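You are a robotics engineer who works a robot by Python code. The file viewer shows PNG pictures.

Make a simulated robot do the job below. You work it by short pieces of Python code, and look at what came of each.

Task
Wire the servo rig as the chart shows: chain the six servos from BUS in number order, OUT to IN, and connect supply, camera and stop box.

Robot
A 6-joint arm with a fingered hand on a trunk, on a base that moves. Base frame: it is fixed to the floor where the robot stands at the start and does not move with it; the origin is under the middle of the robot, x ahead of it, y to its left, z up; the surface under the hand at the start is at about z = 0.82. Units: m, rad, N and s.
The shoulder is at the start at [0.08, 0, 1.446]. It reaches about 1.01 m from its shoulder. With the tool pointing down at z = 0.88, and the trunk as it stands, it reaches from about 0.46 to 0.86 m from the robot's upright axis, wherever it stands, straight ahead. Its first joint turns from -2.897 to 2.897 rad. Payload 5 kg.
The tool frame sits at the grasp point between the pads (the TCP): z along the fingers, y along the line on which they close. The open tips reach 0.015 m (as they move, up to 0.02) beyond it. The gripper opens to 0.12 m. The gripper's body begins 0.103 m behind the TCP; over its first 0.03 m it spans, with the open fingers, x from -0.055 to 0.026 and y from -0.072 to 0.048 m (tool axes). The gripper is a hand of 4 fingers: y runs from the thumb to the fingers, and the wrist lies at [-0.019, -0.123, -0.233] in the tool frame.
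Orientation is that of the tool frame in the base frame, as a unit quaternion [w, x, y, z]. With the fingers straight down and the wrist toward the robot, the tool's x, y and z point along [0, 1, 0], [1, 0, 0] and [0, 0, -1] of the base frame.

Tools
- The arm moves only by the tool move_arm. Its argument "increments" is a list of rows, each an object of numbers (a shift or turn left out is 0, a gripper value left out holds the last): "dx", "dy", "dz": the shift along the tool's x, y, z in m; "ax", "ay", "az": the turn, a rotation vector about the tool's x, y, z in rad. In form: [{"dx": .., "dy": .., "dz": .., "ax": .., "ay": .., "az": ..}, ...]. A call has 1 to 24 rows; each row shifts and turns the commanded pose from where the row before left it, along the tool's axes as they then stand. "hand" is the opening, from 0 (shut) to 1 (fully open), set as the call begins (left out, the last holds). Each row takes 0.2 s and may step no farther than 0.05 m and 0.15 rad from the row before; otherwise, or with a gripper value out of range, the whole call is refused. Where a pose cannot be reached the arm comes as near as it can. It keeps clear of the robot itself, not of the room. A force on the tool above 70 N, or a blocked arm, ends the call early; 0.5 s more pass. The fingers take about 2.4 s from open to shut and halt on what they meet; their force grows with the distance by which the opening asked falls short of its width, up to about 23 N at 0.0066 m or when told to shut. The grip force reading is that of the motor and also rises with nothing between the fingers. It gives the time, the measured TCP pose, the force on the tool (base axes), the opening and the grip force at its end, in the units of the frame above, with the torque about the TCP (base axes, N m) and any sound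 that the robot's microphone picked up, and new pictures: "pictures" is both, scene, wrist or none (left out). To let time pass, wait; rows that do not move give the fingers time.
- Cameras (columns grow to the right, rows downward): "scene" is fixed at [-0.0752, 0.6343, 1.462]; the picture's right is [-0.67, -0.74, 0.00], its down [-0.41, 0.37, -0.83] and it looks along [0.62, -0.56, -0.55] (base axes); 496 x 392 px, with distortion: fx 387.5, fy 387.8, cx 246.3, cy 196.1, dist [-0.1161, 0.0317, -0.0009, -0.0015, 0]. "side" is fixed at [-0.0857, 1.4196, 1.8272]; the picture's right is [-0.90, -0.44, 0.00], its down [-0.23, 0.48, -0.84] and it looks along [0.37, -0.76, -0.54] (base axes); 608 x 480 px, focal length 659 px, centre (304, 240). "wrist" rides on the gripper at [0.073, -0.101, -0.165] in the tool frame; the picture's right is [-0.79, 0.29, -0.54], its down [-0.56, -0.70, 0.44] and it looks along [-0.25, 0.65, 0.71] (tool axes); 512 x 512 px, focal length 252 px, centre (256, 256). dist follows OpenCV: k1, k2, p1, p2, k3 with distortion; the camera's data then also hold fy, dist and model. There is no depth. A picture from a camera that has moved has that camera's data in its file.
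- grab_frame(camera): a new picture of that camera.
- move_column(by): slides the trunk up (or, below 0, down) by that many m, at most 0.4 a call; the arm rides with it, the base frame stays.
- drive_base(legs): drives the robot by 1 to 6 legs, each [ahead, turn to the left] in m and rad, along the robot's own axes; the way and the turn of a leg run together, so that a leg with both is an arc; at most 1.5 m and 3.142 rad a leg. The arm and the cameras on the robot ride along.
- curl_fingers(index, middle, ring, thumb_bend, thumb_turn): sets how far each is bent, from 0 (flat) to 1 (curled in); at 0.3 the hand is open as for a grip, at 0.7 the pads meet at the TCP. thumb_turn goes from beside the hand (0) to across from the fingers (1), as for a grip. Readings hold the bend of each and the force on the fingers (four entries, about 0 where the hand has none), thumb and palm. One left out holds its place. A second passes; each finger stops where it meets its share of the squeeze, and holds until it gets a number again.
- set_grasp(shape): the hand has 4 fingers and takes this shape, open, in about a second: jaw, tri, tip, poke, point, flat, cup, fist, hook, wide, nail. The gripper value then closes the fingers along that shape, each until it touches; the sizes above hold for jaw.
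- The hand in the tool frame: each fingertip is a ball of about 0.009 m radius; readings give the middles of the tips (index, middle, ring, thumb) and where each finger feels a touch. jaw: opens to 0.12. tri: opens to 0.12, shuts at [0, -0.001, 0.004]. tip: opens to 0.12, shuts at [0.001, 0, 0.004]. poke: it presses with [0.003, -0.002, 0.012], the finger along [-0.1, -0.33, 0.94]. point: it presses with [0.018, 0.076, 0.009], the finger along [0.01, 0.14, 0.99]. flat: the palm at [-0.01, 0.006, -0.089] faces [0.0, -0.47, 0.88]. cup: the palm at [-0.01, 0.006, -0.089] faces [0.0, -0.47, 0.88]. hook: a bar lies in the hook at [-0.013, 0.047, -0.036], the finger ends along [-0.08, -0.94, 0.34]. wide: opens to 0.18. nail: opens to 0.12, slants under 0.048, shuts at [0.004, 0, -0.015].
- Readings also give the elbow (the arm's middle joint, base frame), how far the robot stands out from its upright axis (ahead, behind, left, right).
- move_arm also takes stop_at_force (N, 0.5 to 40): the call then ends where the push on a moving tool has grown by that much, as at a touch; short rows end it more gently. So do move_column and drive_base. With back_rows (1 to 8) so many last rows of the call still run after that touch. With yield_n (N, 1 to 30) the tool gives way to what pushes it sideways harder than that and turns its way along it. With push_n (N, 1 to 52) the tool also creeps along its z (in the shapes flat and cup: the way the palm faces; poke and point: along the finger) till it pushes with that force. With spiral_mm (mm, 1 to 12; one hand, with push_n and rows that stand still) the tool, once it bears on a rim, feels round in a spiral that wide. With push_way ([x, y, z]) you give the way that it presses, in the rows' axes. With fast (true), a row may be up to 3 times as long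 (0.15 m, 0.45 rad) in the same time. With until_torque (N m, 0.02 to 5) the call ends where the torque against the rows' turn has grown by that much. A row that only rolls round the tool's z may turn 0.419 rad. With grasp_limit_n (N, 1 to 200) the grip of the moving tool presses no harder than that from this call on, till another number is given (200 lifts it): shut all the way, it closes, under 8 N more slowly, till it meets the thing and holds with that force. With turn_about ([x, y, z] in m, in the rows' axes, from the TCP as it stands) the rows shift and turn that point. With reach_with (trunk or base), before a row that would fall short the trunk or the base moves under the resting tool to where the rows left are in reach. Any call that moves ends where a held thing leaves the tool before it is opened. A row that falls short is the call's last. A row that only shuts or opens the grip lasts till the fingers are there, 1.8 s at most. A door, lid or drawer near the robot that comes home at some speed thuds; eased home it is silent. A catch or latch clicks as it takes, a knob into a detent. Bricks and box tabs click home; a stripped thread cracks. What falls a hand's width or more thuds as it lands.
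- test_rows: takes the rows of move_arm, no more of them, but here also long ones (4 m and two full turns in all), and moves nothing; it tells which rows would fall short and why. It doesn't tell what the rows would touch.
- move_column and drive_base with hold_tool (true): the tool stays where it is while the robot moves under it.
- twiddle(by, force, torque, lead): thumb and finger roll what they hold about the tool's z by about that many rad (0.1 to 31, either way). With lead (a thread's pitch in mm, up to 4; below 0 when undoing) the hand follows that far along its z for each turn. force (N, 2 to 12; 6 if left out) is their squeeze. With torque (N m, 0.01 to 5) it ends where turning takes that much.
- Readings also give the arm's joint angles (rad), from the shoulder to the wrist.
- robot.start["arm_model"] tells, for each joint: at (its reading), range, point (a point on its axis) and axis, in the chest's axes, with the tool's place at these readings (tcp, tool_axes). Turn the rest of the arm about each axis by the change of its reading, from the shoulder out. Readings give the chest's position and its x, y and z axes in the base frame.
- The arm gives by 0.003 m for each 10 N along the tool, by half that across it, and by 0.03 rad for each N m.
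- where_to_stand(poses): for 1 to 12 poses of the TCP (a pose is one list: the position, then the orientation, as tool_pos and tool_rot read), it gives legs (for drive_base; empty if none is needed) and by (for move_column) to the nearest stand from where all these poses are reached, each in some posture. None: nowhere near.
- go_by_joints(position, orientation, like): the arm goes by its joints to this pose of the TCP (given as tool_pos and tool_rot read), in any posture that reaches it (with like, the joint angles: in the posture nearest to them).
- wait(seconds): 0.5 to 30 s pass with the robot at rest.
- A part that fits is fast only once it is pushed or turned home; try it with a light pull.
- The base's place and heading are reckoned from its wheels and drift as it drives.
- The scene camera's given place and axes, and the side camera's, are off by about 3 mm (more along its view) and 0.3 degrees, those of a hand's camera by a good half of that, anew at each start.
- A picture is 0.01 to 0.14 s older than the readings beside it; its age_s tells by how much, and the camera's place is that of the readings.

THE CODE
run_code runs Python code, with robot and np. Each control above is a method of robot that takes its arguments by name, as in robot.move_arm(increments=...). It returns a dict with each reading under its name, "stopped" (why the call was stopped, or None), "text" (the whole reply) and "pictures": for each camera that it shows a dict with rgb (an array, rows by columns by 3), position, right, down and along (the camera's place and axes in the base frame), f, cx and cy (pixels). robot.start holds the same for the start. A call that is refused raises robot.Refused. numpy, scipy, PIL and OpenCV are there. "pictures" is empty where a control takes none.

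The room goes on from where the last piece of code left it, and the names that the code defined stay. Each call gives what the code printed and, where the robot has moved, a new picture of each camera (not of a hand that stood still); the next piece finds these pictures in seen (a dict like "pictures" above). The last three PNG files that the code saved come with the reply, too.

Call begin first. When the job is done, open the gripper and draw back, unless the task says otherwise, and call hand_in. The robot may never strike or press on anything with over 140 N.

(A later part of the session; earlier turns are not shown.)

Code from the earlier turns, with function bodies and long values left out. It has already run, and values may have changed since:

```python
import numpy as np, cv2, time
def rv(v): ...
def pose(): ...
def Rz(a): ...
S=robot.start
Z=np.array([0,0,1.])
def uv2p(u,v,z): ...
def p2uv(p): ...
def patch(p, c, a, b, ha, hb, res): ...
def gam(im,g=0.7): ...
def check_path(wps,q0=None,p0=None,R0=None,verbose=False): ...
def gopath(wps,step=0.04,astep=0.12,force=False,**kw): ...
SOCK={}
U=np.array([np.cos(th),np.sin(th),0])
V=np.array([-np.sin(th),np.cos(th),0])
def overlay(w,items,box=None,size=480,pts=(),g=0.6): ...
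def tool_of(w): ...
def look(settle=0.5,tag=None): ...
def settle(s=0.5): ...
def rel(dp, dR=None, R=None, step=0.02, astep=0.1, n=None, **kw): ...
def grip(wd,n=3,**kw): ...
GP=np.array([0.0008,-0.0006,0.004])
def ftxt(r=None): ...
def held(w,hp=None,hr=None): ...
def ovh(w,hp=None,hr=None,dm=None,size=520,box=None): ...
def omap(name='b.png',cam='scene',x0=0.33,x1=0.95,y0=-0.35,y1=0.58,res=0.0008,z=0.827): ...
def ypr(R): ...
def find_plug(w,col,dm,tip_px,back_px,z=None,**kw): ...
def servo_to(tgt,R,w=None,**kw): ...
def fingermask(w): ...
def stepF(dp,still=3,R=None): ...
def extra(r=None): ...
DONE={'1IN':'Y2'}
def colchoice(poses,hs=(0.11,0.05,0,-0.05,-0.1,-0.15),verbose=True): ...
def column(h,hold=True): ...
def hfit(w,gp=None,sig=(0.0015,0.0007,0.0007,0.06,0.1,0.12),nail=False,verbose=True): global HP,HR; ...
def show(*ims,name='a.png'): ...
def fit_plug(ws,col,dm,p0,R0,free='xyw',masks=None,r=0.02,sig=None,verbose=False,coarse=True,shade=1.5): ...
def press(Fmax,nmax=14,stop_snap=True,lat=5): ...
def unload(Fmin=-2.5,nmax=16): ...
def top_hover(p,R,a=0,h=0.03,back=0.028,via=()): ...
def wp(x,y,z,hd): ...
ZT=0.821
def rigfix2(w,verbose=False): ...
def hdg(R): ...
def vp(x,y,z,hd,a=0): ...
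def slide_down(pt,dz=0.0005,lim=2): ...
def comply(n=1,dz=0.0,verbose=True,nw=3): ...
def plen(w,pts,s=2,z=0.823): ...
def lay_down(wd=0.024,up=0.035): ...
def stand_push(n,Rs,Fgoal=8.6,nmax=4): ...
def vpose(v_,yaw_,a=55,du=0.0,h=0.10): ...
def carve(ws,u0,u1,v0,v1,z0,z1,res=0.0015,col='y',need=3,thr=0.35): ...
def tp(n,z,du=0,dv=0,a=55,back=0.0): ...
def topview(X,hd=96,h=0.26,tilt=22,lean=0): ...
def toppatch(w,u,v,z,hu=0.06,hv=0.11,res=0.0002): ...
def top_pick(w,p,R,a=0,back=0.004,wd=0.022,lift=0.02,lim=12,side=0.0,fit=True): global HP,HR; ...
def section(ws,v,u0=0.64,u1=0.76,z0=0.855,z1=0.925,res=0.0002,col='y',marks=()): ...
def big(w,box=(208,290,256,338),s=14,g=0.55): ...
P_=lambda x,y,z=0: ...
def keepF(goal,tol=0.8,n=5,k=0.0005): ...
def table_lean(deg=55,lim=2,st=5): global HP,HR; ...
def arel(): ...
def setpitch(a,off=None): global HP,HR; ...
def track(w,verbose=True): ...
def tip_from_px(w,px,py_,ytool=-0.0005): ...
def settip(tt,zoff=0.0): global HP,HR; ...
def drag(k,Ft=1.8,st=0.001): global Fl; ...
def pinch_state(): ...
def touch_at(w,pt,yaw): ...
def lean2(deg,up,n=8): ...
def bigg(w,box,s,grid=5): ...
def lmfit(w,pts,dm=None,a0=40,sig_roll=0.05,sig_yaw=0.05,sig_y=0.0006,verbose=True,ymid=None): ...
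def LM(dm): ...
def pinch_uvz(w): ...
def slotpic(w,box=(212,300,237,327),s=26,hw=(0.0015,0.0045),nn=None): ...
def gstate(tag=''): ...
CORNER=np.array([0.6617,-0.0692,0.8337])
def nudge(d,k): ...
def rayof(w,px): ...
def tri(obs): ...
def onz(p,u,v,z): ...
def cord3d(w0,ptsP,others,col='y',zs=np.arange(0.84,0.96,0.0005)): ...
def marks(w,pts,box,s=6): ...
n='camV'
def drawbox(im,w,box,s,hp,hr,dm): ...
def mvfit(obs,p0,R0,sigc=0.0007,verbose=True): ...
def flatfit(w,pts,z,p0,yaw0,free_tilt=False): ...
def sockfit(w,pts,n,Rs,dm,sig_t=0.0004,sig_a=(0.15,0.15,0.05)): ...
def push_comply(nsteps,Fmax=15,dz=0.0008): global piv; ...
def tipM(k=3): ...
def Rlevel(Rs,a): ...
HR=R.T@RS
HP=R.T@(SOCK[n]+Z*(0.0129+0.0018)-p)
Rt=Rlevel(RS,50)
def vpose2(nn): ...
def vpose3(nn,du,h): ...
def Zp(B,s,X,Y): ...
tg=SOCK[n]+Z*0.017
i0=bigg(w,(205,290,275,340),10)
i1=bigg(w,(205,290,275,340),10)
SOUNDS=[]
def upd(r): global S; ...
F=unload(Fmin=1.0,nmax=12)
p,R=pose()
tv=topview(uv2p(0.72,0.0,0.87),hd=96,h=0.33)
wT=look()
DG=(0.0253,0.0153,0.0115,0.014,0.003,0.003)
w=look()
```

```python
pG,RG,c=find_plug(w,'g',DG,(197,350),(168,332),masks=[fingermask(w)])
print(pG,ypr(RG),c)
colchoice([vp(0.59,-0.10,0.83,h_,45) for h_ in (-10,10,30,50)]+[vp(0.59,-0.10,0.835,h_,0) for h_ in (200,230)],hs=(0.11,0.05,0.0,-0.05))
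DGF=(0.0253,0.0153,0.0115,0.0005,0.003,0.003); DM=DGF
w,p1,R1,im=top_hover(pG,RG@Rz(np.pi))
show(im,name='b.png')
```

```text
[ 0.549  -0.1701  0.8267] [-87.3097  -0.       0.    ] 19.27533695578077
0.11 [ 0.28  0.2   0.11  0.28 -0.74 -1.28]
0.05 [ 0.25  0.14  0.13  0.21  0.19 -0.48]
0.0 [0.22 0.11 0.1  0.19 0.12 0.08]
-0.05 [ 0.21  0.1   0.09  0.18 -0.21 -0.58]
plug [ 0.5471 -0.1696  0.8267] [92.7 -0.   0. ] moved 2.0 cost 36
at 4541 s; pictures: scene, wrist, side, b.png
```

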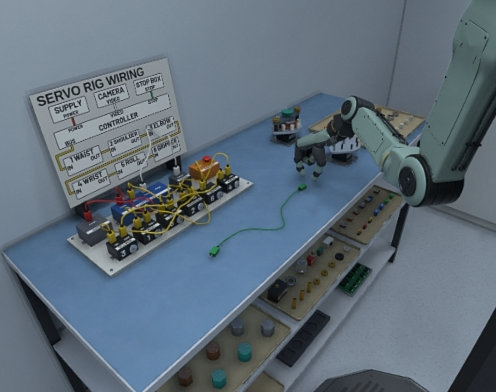

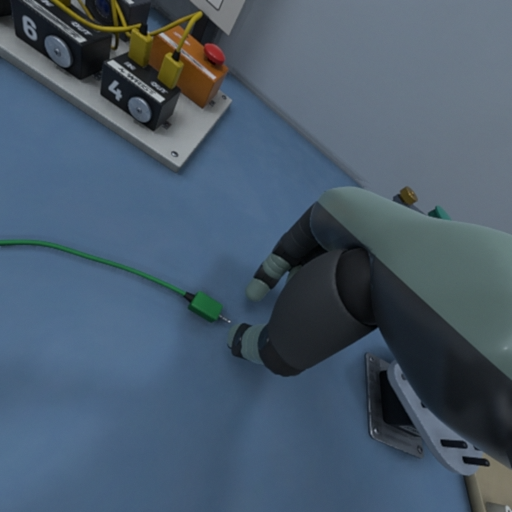

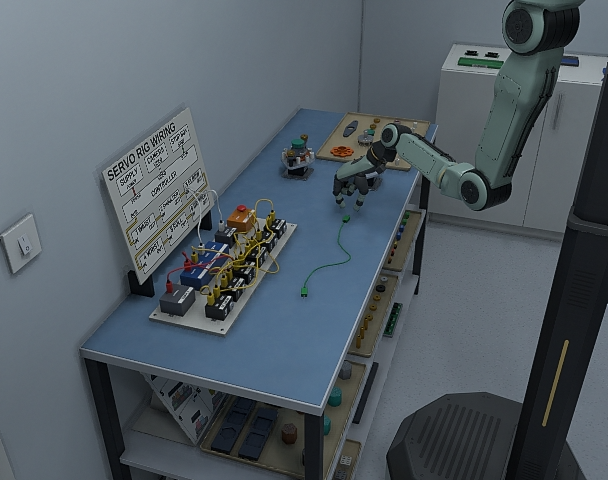

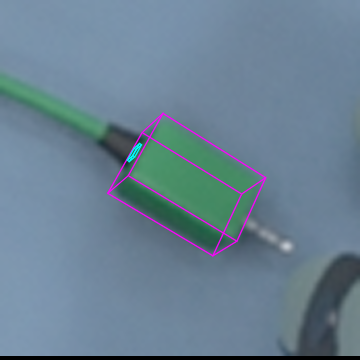

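```python
w,im=top_pick(w,p1,R1,back=0.0,fit=False,lift=0.012,lim=9)
gstate()
column(0.02)
path=[wp(0.555,-0.14,0.84,120),wp(0.575,-0.10,0.84,165),wp(0.59,-0.065,0.84,205),wp(0.592,-0.055,0.836,218)]
print(check_path(path))
gopath(path,step=0.012,astep=0.1,stop_at_force=3)
cG,RG=lay_down(up=0.035)
print(cG,ypr(RG),pose()[0])
DM=DG
gopath([vp(0.58,-0.07,0.90,160),vp(0.56,-0.08,0.90,100),vp(0.56,-0.08,0.89,40)],step=0.03,astep=0.14)
w=look(); show(gam(w['rgb']),name='a.png'); omap()
```

```text
plug centre from pinch [ 0.3  1.4 -5.1] pinch height 10.9 ff [2.5, 0.0, 0.0, 0.0, 1.4, 0.0]
t 4551.0 pos [0.5467, -0.17, 0.8441] F [0.19, 0.36, -0.11] M [0.01, 0.0, 0.03] w 0.013 gf 8.9 ff [7.8, 0.1, 0.0, 0.0, 7.7, 0.1] tips [0.0024, 0.0152, 0.0048] [0.0, -0.0153, 0.0032] touch [[0.0015, 0.0089, 0.0052], None, None, [-0.0003, -0.0066, 0.0022]] stop None []
 w 0.0130 gf 8.9 ff 7.8/7.7 tips 30.6 idx [-0.9 -6.3  0.4] thb [-0.3  8.7 -1. ] sep 15.9
(5.452407608142741e-08, np.float64(0.12358883385312491), np.float64(1.0218600485279816), array([ 0.2265,  0.7192,  0.    ,  0.6398,  0.4093, -1.8687, -2.4437]))
[ 0.5933 -0.0546  0.8266] [-142.1747   -0.1135   -0.12  ] [ 0.5948 -0.0544  0.8709]
at 4571 s; pictures: scene, wrist, side, a.png, b.png
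```

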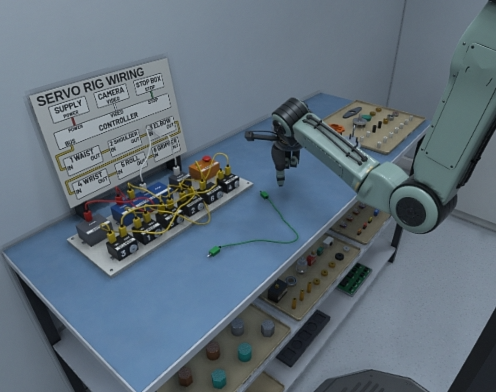

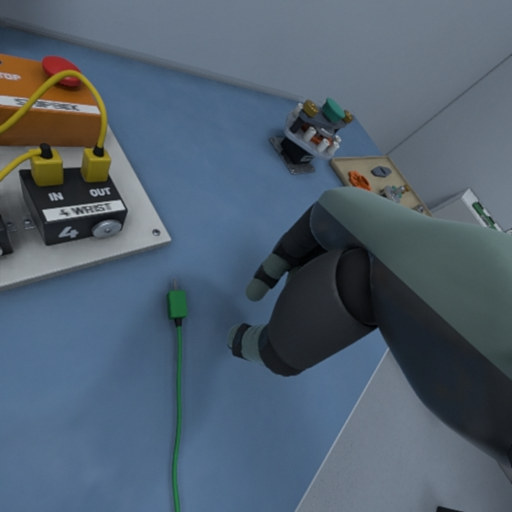

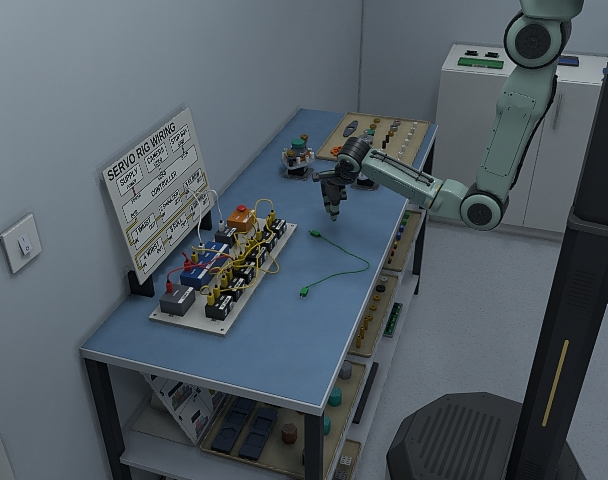

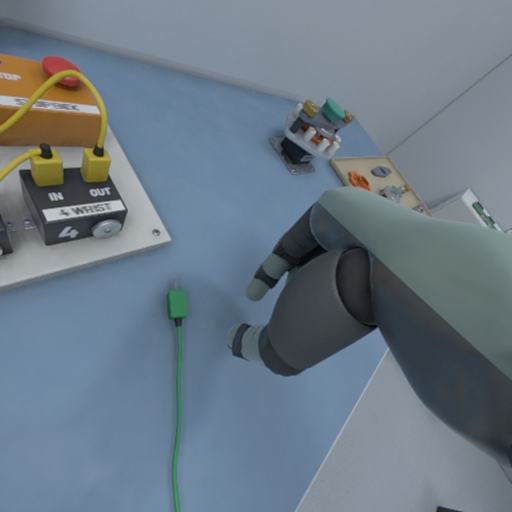

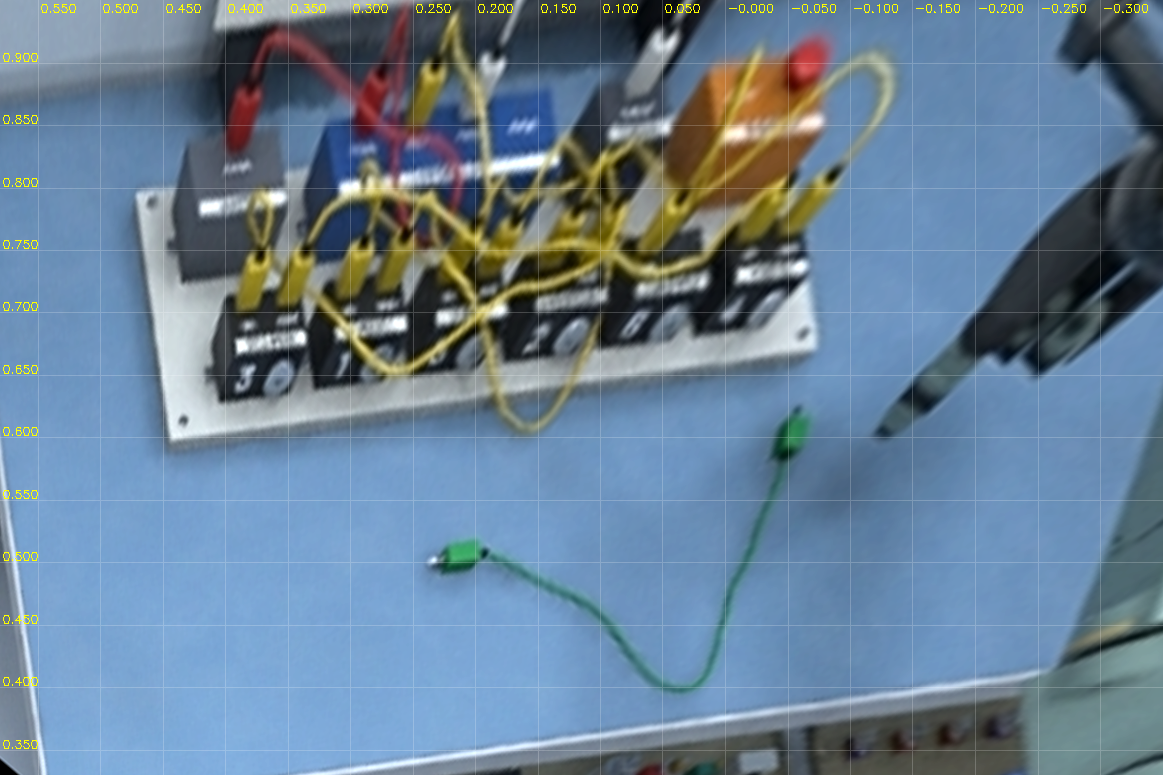

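```python
pG,RG,c=find_plug(w,'g',DG,(174,279),(178,317),masks=[fingermask(w)])
print(pG,ypr(RG),c)
column(0.08)
grip(0.024,3)
Rk=Rlevel(RG,45)
d=RG[:,0]
hv=(pG-d*0.022+Z*0.026-Rk@GP,Rk)
print(check_path([vp(0.56,-0.055,0.88,0,20),hv],verbose=True))
gopath([vp(0.56,-0.055,0.88,0,20),hv],step=0.015,astep=0.08)
w=look()
pG2,RG2,c=fit_plug([w],'g',DG,pG,RG,masks=[fingermask(w)])
print(pG2,ypr(RG2),c)
show(overlay(w,[(pG2,RG2,DG)],size=400),gam(w['rgb']),name='b.png')
```

```text
[ 0.596  -0.0534  0.8267] [-15.1643  -0.       0.    ] 23.215216462478235
   [-0.18  0.01  0.    1.6  -0.7  -1.44  1.9 ] 0.0
   [-0.34  0.07  0.    1.27 -1.   -1.39  2.76] 0.0
(2.277887809059957e-08, np.float64(0.22386221114406224), np.float64(0.9661275046269826), array([-0.3435,  0.0695,  0.    ,  1.2659, -0.9957, -1.3929,  2.7614]))
[ 0.5987 -0.0528  0.8267] [-18.8487  -0.       0.    ] 87.40105790720877
at 4578 s; pictures: scene, wrist, side, b.png
```

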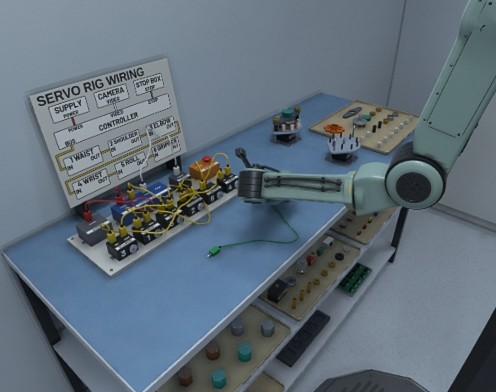

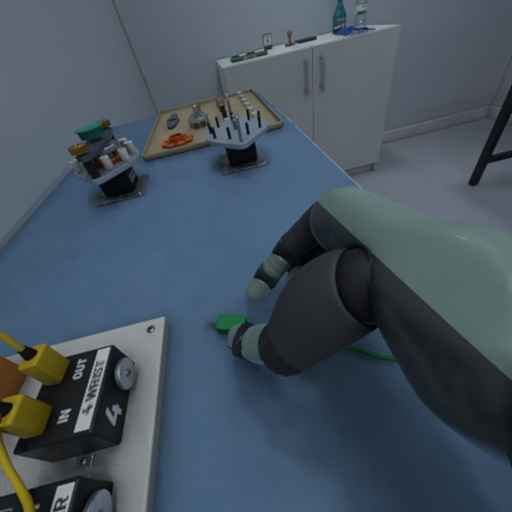

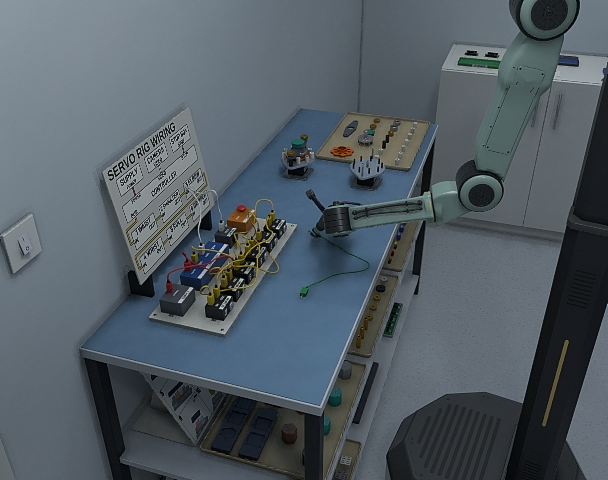

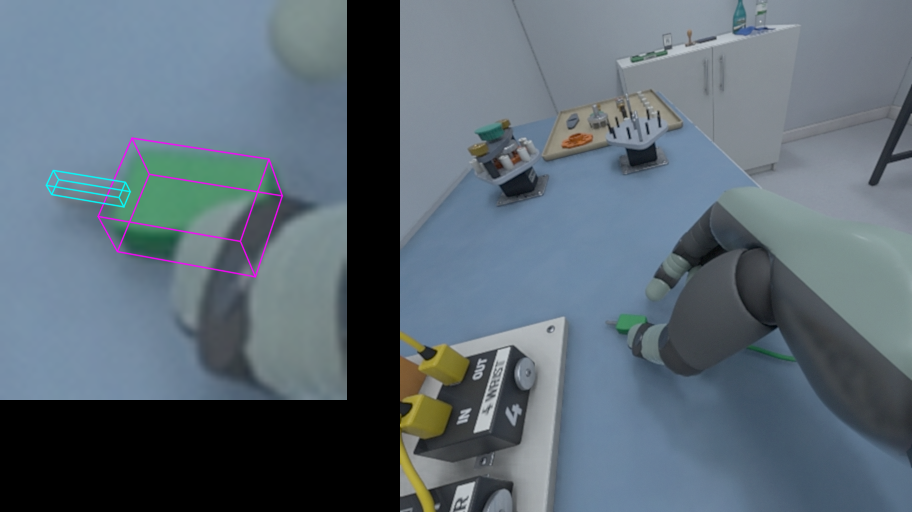

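```python
pG=(pG+pG2)/2; pG[2]=ZT+0.00575
tgt=lambda h_: np.array([pG[0],pG[1],ZT+h_])-d*0.005-Rk@GP
servo_to(tgt(0.024),Rk,w,step=0.008,stop_at_force=3)
w=look()
servo_to(tgt(0.015),Rk,w,step=0.003,stop_at_force=2.5)
w=look(); gstate(); ftxt()
B=(212,290,272,340)
show(bigg(w,B,14),overlay(w,[(pG,RG,DG)],B,size=600),name='b.png')
```

```text
w 0.0248 gf 0.2 ff 0.1/0.1 tips 42.9
t 4581.5 pos [0.5889, -0.0508, 0.841] F [-0.34, 0.06, -0.17] M [0.02, -0.02, 0.0] w 0.0248 gf 0.2 ff [0.1, 0.0, 0.0, 0.0, 0.1, 0.1] tips [0.0008, 0.0207, 0.0049] [0.0003, -0.0222, 0.0033] touch None stop None []
at 4581 s; pictures: scene, wrist, side, b.png
```

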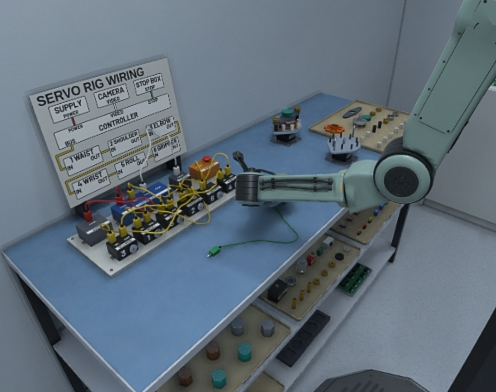

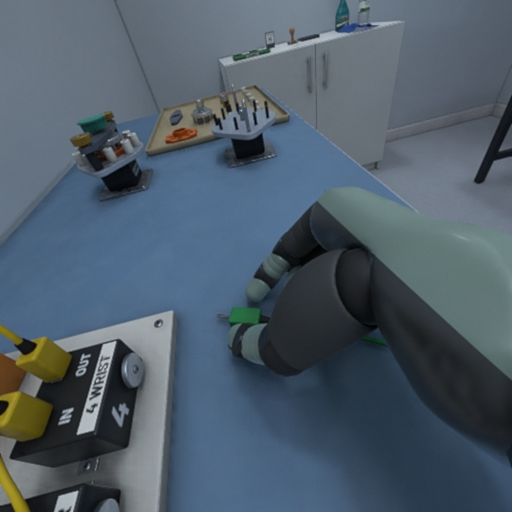

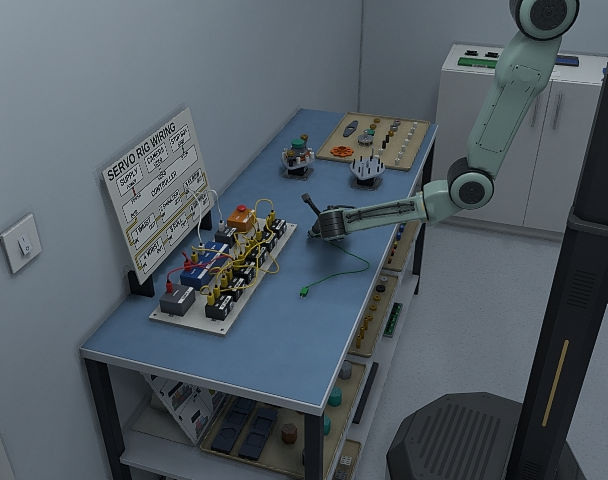

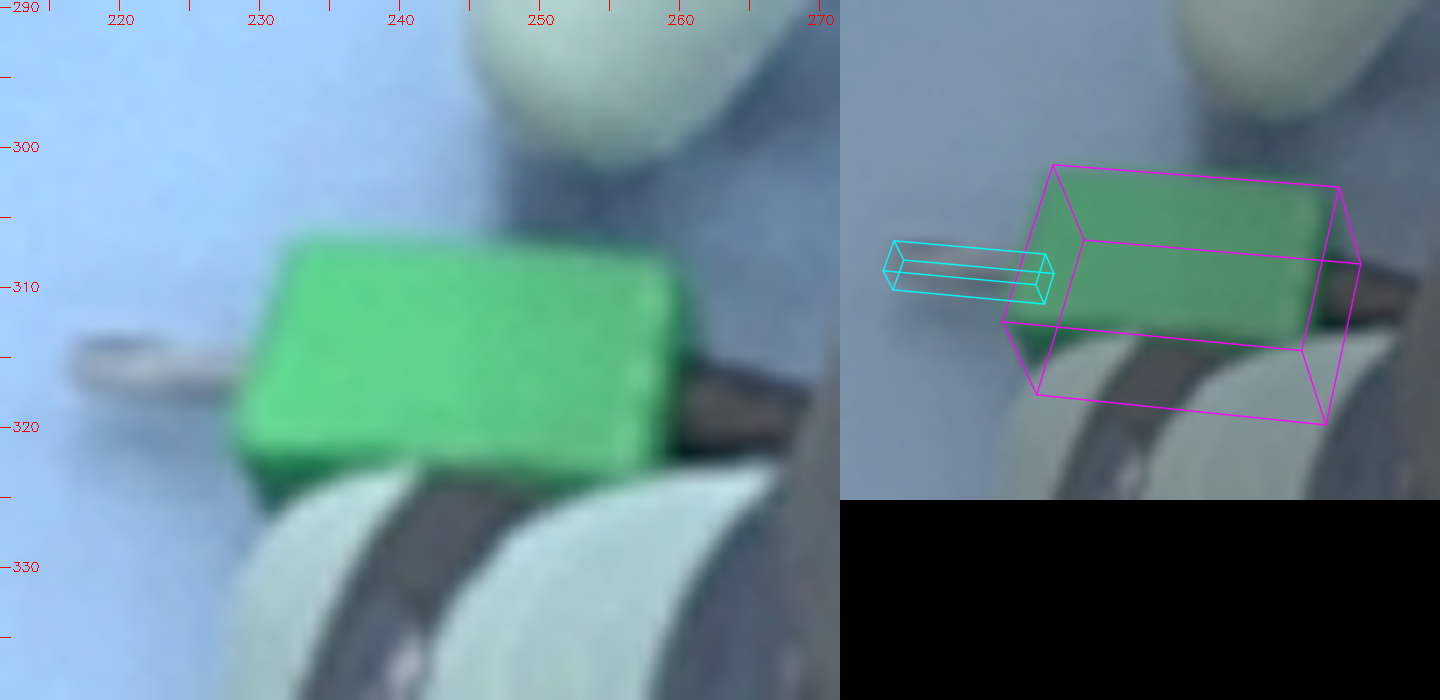

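```python
LG=LM(DG)
pts=[(LG['ff'],(232.3,305.8)),(LG['fn'],(227.6,321.8)),(LG['rf'],(260,308)),(LG['rn'],(257.5,324)),(LG['tip'],(216.3,315.5))]
pG,RG=flatfit(w,pts,ZT+0.00575,pG,np.radians(-15))
p,R=tool_of(w); off=RG.T@(p+R@GP-pG); print(off*1000)
rel(RG@np.array([-0.005-off[0],-0.0005-off[1],0])-Z*0.002,step=0.002)
for i in range(10):
    F=stepF((0,0,-0.0009),still=2); p,R=pose(); print(F.round(1),'pinch h %.1f'%(((p+R@GP)[2]-ZT)*1000),S['finger forces'])
    if F[2]>2.5: break
w=look(); gstate(); ftxt(); p,R=tool_of(w); print('pinch in plug frame',(RG.T@(p+R@GP-pG))*1000)
show(bigg(w,B,14),overlay(w,[(pG,RG,DG)],B,size=600),name='b.png')
```

```text
[ 0.5978 -0.0535  0.8268] [-14.7  -0.   -0. ] res [-0.1 -0.  -0.3 -0.3  0.8 -0.2 -0.3  0.1 -0.   0.4]
[-5.6071  0.306  11.4461]
[ 0.3 -0.2  0.1] pinch h 12.9 [0.1, 0.1, 0.1, 0.0, 0.0, 0.0]
[-0.1 -0.   0.5] pinch h 11.9 [0.1, 0.0, 0.1, 0.0, 0.5, 0.0]
[ 0.  -0.1  2.2] pinch h 11.4 [0.0, 0.0, 0.0, 0.1, 2.0, 0.0]
[-0.7  0.2  2.1] pinch h 12.0 [0.0, 0.0, 0.1, 0.0, 2.4, 0.0]
[-1.1  0.7  5.2] pinch h 12.2 [0.1, 0.0, 0.1, 0.2, 5.9, 0.1]
 w 0.0237 gf 0.0 ff 0.1/6.3 tips 43.1
t 4586.3 pos [0.5891, -0.0521, 0.8355] F [-1.48, 0.59, 6.55] M [0.14, -0.04, 0.03] w 0.0237 gf 0.0 ff [0.1, 0.0, 0.1, 0.0, 6.3, 0.0] tips [0.0008, 0.0207, 0.0049] [0.0015, -0.0224, 0.0042] touch [None, None, None, [-0.0076, -0.0247, 0.0152]] stop None []
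pinch in plug frame [-5.5547 -0.03    6.3555]
at 4586 s; pictures: scene, wrist, side, b.png
```

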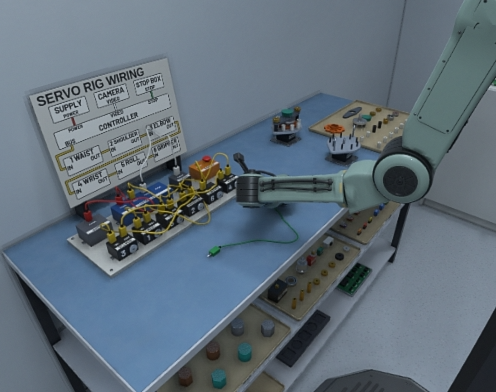

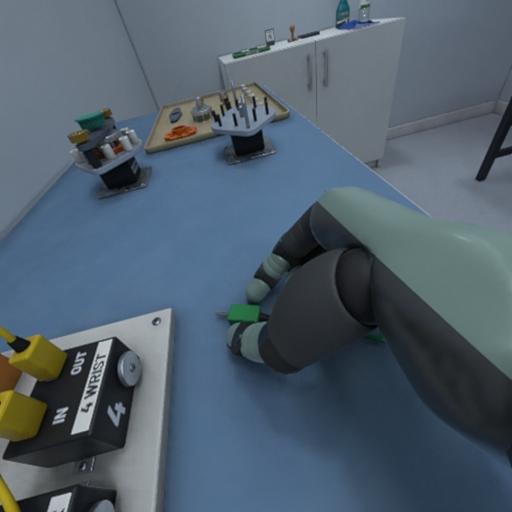

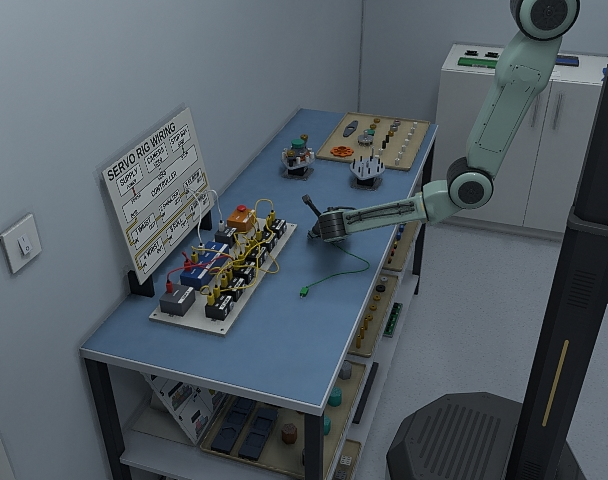

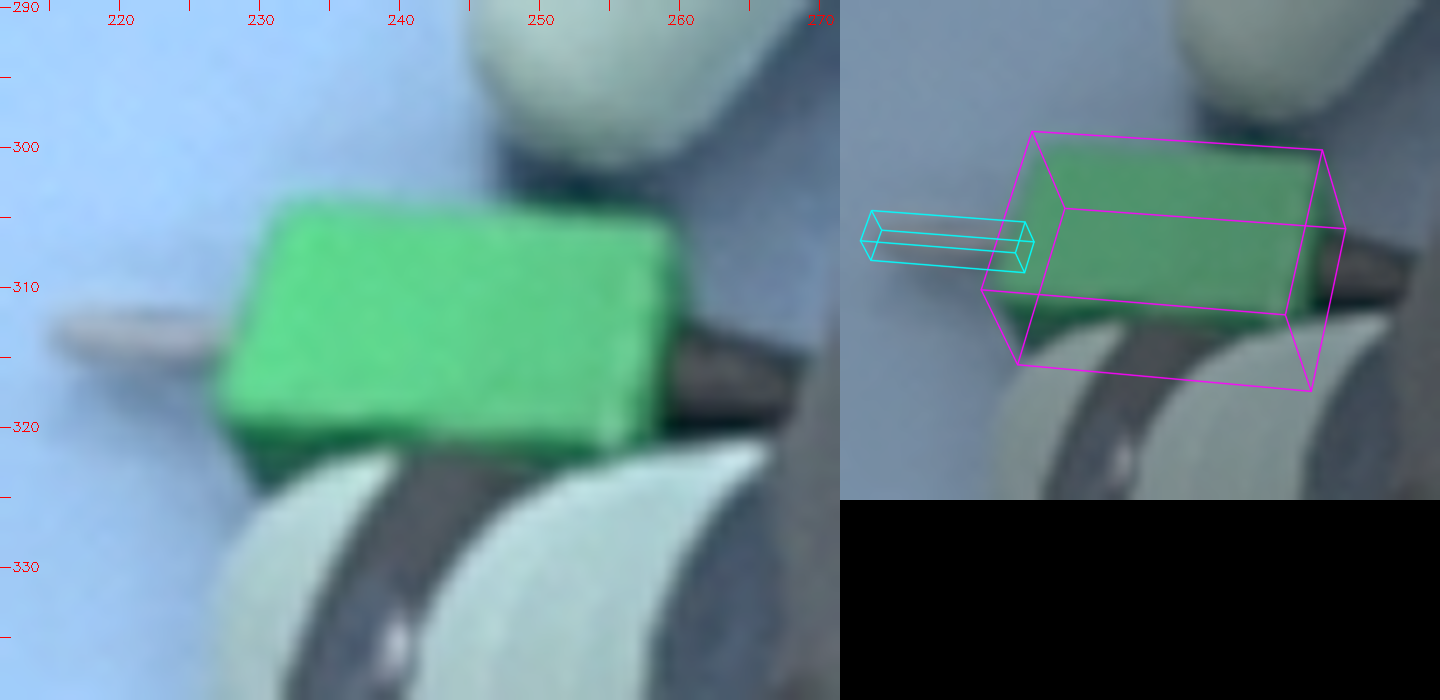

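```python
rel(Z*0.025,step=0.005)
w,p1,R1,im=top_hover(pG,RG)
w,im2=top_pick(w,p1,R1,back=0.005,fit=True,lift=0.025,lim=9)
gstate(); off=HR.T@(HP-GP); print(off*1000)
show(im,im2,name='b.png')
```

```text
plug [ 0.5976 -0.0544  0.8267] [-14.2  -0.   -0. ] moved 0.9 cost 35
refit moved 1.2 cost 88
plug centre from pinch [ 4.  -0.6 -5.4] pinch height 11.2 ff [2.2, 0.1, 0.0, 0.0, 0.0, 0.0]
t 4602.9 pos [0.5936, -0.053, 0.8595] F [0.0, 0.13, -0.38] M [-0.02, 0.03, 0.0] w 0.0118 gf 8.9 ff [8.2, 0.0, 0.0, 0.0, 8.1, 0.0] tips [0.0026, 0.0129, 0.0047] [0.0005, -0.0166, 0.003] touch [[0.0013, 0.0071, 0.0051], None, None, [0.0015, -0.0088, 0.003]] stop None []
held mm [-0.15  0.92 -0.59] deg [1.2 0.7 1.4] cost 71
 w 0.0118 gf 8.9 ff 8.2/8.1 tips 29.6 idx [-1.3 -5.8  0.4] thb [1.  7.8 0. ] sep 16.0
[ 3.8446  0.6088 -6.015 ]
at 4603 s; pictures: scene, wrist, side, b.png
```

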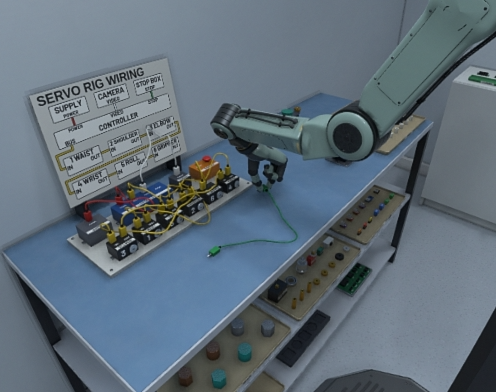

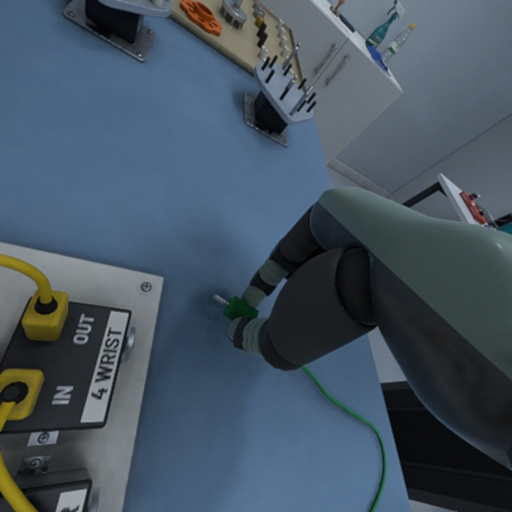

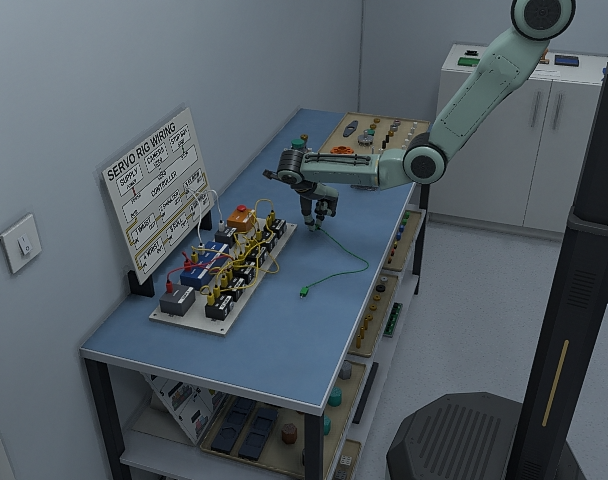

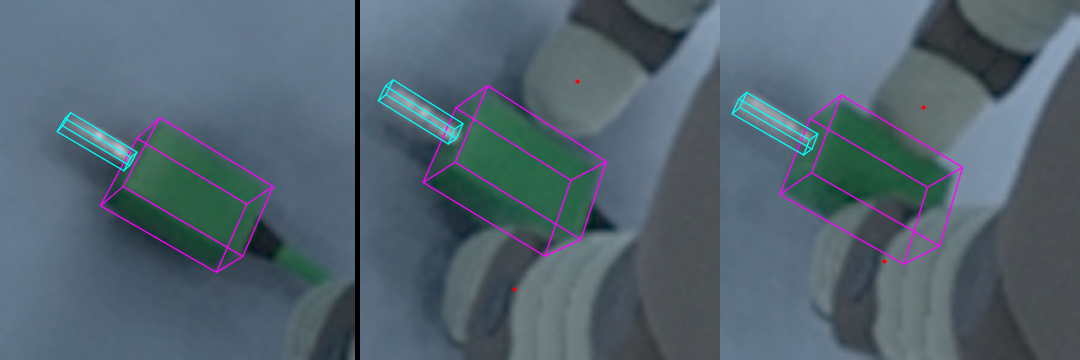

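```python
yaw=np.radians(52.7); d=Rz(yaw)[:,0]
gopath([wp(0.61,-0.085,0.858,15),wp(0.625,-0.12,0.858,55),wp(0.645,-0.088,0.858,53)],step=0.012,astep=0.08,stop_at_force=3)
w=look(); hfit(w); off=HR.T@(HP-GP); print(off*1000)
pt=CORNER+d*(0.002+off[0])+Z*0.00575
i0=marks(w,[CORNER],(170,260,290,380),5)
w=touch_at(w,pt,yaw); gstate(); ftxt()
show(i0,ovh(w,dm=DM,size=600),name='b.png')
```

```text
held mm [-0.62 -0.65 -0.85] deg [ 1.5 -1.8  1. ] cost 143
[ 3.1836 -0.0483 -6.8263]
set down at [ 0.7  0.3 -3.2] [8.4, 0.1, 0.0, 0.0, 8.4, 0.0]
 w 0.0112 gf 8.9 ff 8.4/8.4 tips 29.0 idx [ 0.  -6.   0.5] thb [0.1 7.8 0.1] sep 15.3
t 4614.6 pos [0.6628, -0.0683, 0.846] F [-0.04, -0.05, 0.71] M [0.0, -0.03, 0.02] w 0.0112 gf 8.9 ff [8.4, 0.1, 0.0, 0.0, 8.4, 0.0] tips [0.0019, 0.0121, 0.005] [0.0002, -0.0168, 0.0032] touch [[0.0019, 0.0061, 0.0055], None, None, [0.0003, -0.009, 0.0033]] stop None []
at 4615 s; pictures: scene, wrist, side, b.png
```

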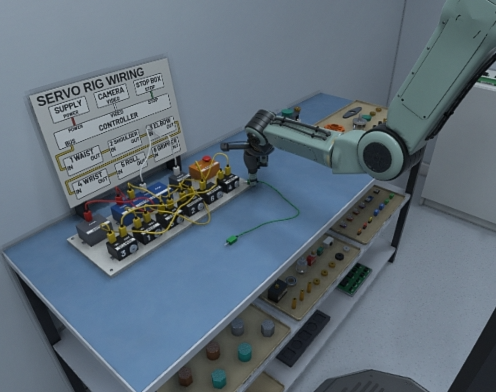

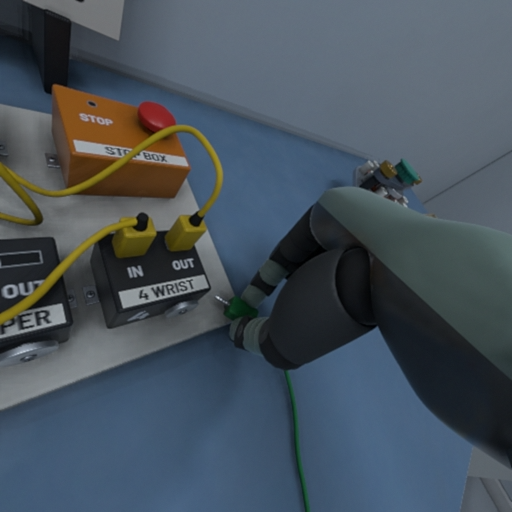

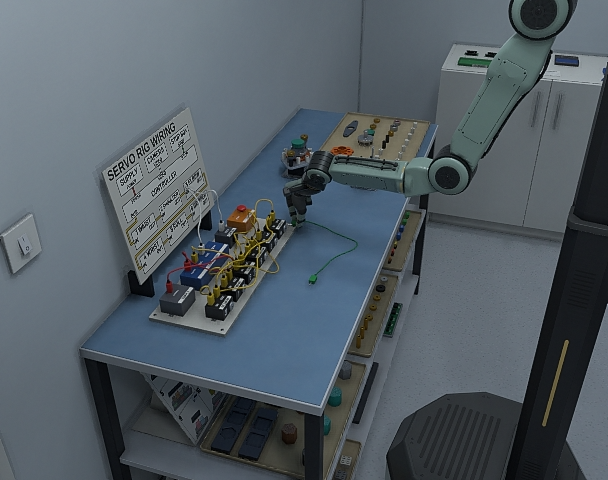

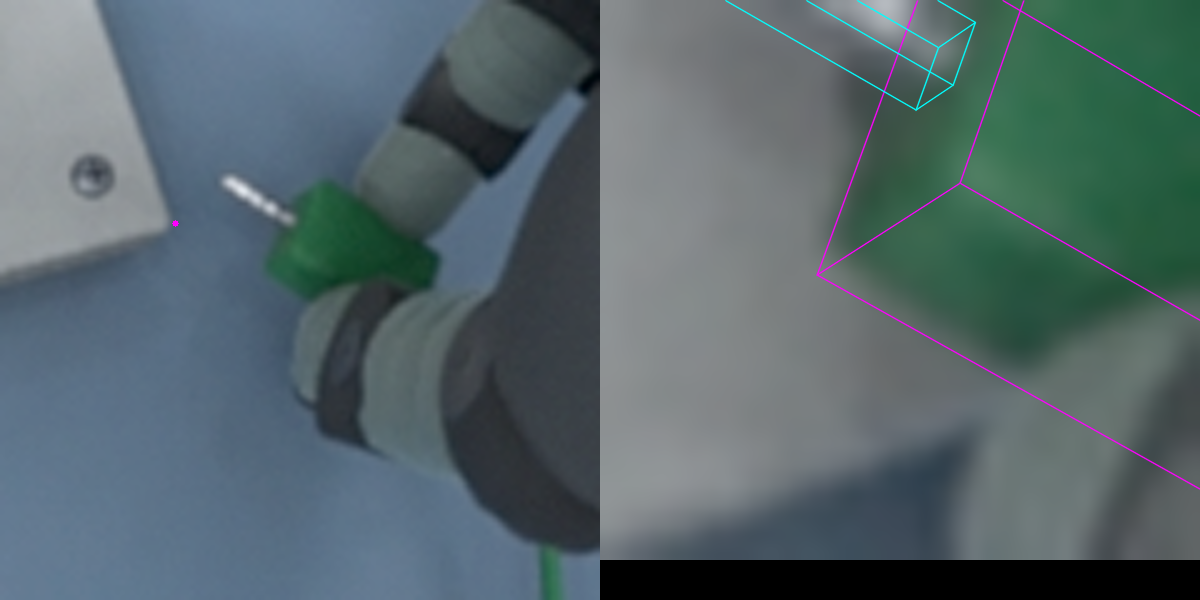

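```python
rel(Z*0.003+d*0.0025-np.cross(Z,d)*-0.0005,step=0.002)
settle(); rel((0,0,-0.007),step=0.001,stop_at_force=2)
w=look(); i0=bigg(w,(205,285,275,345),7); ftxt()
p,R=tool_of(w); print('pinch',(Rz(yaw).T@(p+R@GP-CORNER))*1000)
pt2=pt.copy(); pt2[2]-=0.001
slide_down(pt2)
w=look(); i1=bigg(w,(205,285,275,345),7); gstate(); ftxt()
p,R=tool_of(w); print('pinch',(Rz(yaw).T@(p+R@GP-CORNER))*1000, 'lean',np.degrees(np.arccos(-R[2,2])))
show(i0,i1,name='b.png')
```

```text
t 4617.8 pos [0.6627, -0.0669, 0.847] F [-0.16, 0.39, 0.97] M [-0.01, 0.03, -0.01] w 0.0101 gf 9.1 ff [7.8, 0.0, 0.1, 0.0, 8.0, 0.0] tips [0.0019, 0.0121, 0.005] [0.0015, -0.017, 0.0026] touch [[0.0035, 0.0068, 0.0047], None, None, [0.0011, -0.0092, 0.0039]] stop None []
pinch [3.6136 1.0396 9.5571]
slide 1.2/4.5 2.0/4.3 2.4/4.1 2.1/2.0 2.1/1.8 pinch over centre -0.2 [2.3, 0.0, 0.0, 0.0, 2.4, 0.0]
 w 0.0117 gf 2.2 ff 2.3/2.3 tips 31.6 idx [-0.8 -6.1  0. ] thb [-1.2  9.7 -0.4] sep 15.9
t 4624.1 pos [0.6637, -0.0673, 0.8422] F [0.54, 0.42, 2.21] M [0.02, 0.01, 0.0] w 0.0117 gf 2.2 ff [2.3, 0.0, 0.0, 0.0, 2.3, 0.1] tips [0.0022, 0.0134, 0.0047] [0.0008, -0.0182, 0.0045] touch [[0.0014, 0.0073, 0.0047], None, None, [-0.0004, -0.0085, 0.0041]] stop None []
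pinch [ 3.6421 -0.0811  5.2052] lean 2.8166184152618454
at 4624 s; pictures: scene, wrist, side, b.png
```

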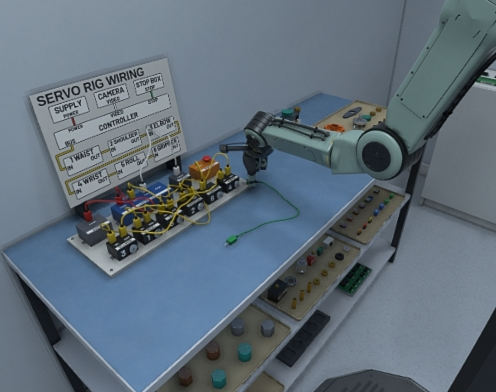

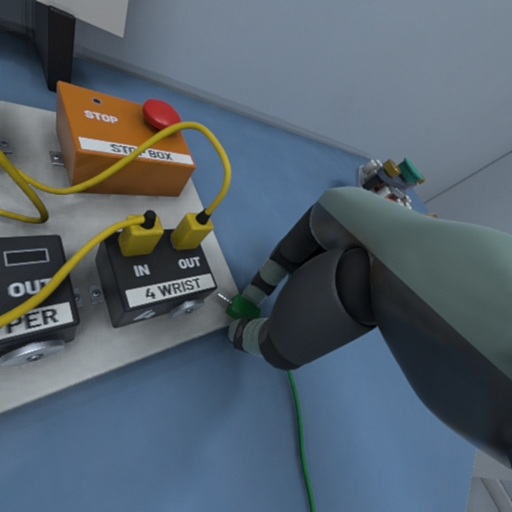

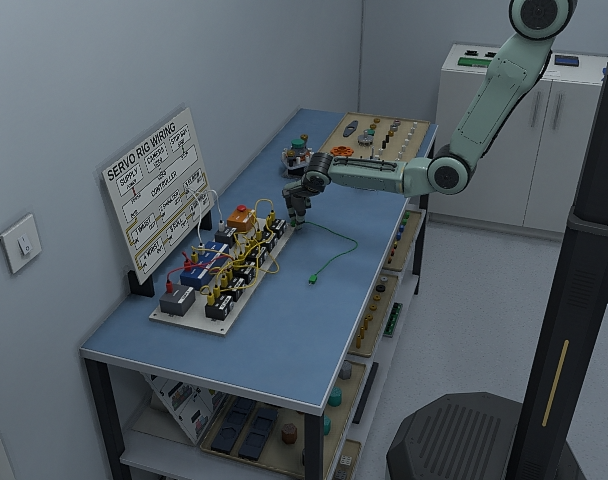

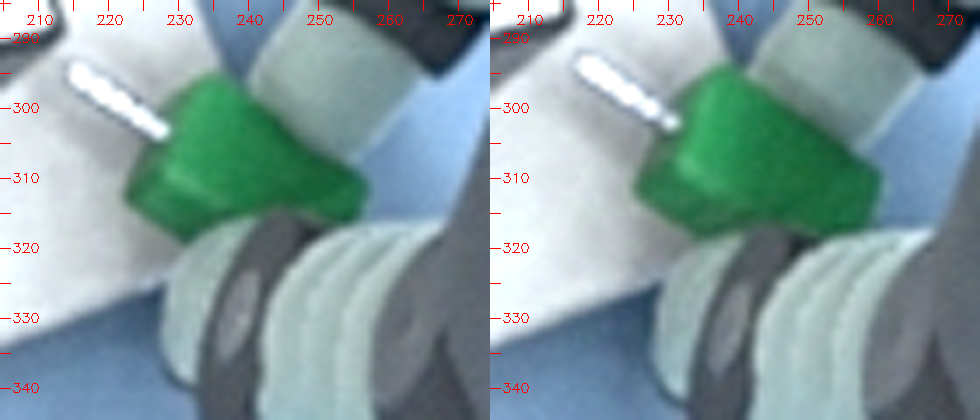

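```python
p,R=tool_of(w)
HP=R.T@(CORNER+d*0.0075+Z*0.006-p); HR=R.T@Rz(yaw)
hfit(w,sig=(0.002,0.0015,0.001,0.1,0.2,0.12)); print(ypr(held(w)[1]),(HR.T@(HP-GP))*1000)
ims=[ovh(w,dm=DM,size=350,box=(205,280,275,350))]
for k_ in range(2):
    w=lean2(14,0,n=5); gstate()
    p,R=tool_of(w); print('pinch',(Rz(yaw).T@(p+R@GP-CORNER))*1000, 'lean %.1f'%np.degrees(np.arccos(-R[2,2])))
    ims.append(bigg(w,(205,280,275,350),5))
show(*ims,name='b.png')
```

```text
held mm [-0.2   1.75 -1.89] deg [ 1.4 -3.3 -2.5] cost 167
[50.1784 -3.303   1.4661] [ 3.4776  1.7721 -1.122 ]
t 4626.1 pos [0.6633, -0.0678, 0.843] F [-0.28, 0.03, 0.16] M [0.02, -0.01, -0.02] w 0.0116 gf 2.0 ff [2.1, 0.0, 0.0, 0.0, 2.2, 0.0] tips [0.0022, 0.0134, 0.0047] [0.0008, -0.0182, 0.0045] touch [[0.0027, 0.0071, 0.0044], None, None, [-0.0001, -0.0085, 0.0035]] stop None []
 w 0.0116 gf 2.0 ff 2.1/2.2 tips 31.6 idx [ 0.5 -6.3 -0.3] thb [-0.9  9.7 -1. ] sep 15.9
pinch [ 4.3034 -0.5175  5.8999] lean 13.6
t 4628.1 pos [0.6621, -0.0685, 0.8415] F [-0.26, -0.06, 0.33] M [-0.01, 0.01, -0.01] w 0.0116 gf 1.5 ff [1.7, 0.0, 0.0, 0.0, 1.7, 0.0] tips [0.0022, 0.0134, 0.0047] [0.0008, -0.0182, 0.0045] touch [[0.0018, 0.0071, 0.0046], None, None, [0.0008, -0.0092, 0.0042]] stop None []
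 w 0.0116 gf 1.5 ff 1.7/1.7 tips 31.6 idx [-0.4 -6.3 -0.1] thb [ 0.   9.  -0.3] sep 16.3
pinch [3.82   0.4502 4.8058] lean 27.1
at 4628 s; pictures: scene, wrist, side, b.png
```

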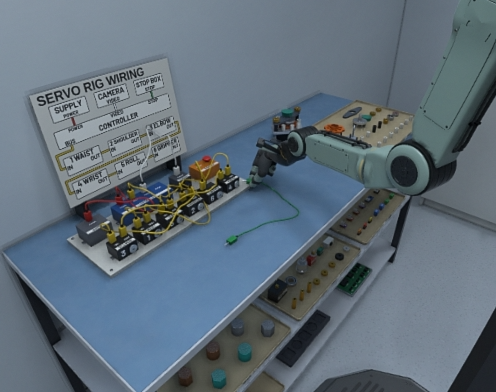

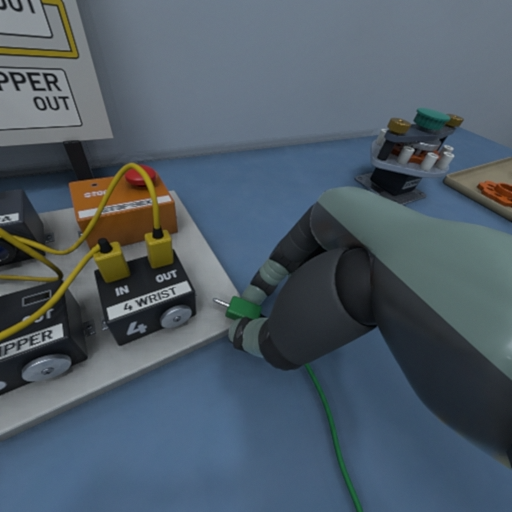

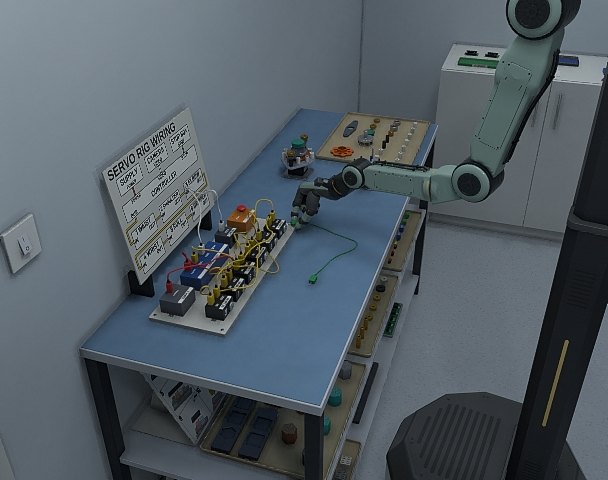

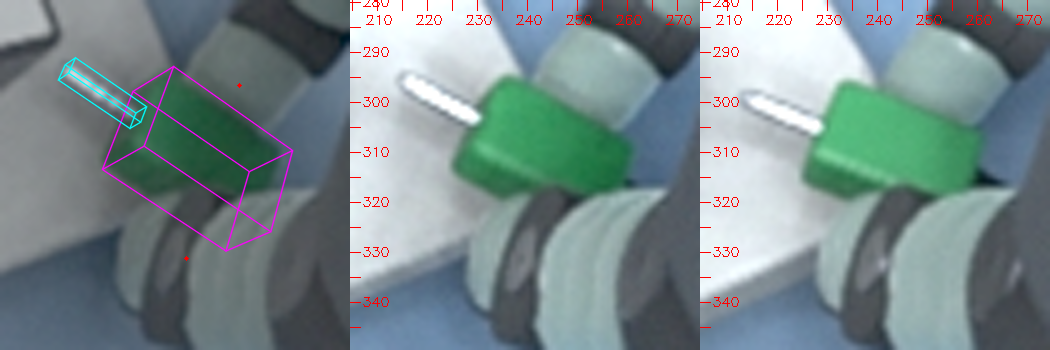

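```python
def refit_corner(w,pitch0=0):
    global HP,HR
    p,R=tool_of(w)
    Rp=Rz(yaw)@rv([0,np.radians(pitch0),0]); HR=R.T@Rp; HP=GP+HR@np.array([0.0035,0.0012,0.0])
    hfit(w,sig=(0.002,0.0008,0.0015,0.1,0.3,0.12),verbose=False)
    print('plug ypr',ypr(held(w)[1]).round(1),'centre from pinch',((HR.T@(HP-GP))*1000).round(1),'a_rel %.1f'%np.degrees(np.arctan2(HR[2,0],HR[0,0])))
refit_corner(w,-5)
im=bigg(w,(205,285,275,335),16)
show(drawbox(im,w,(205,285,275,335),16,HP,HR,DM),name='b.png')
```

```text
plug ypr [52.5 -4.2 -7.2] centre from pinch [4.2 1.4 0.6] a_rel 22.6
at 4628 s; pictures: b.png
```

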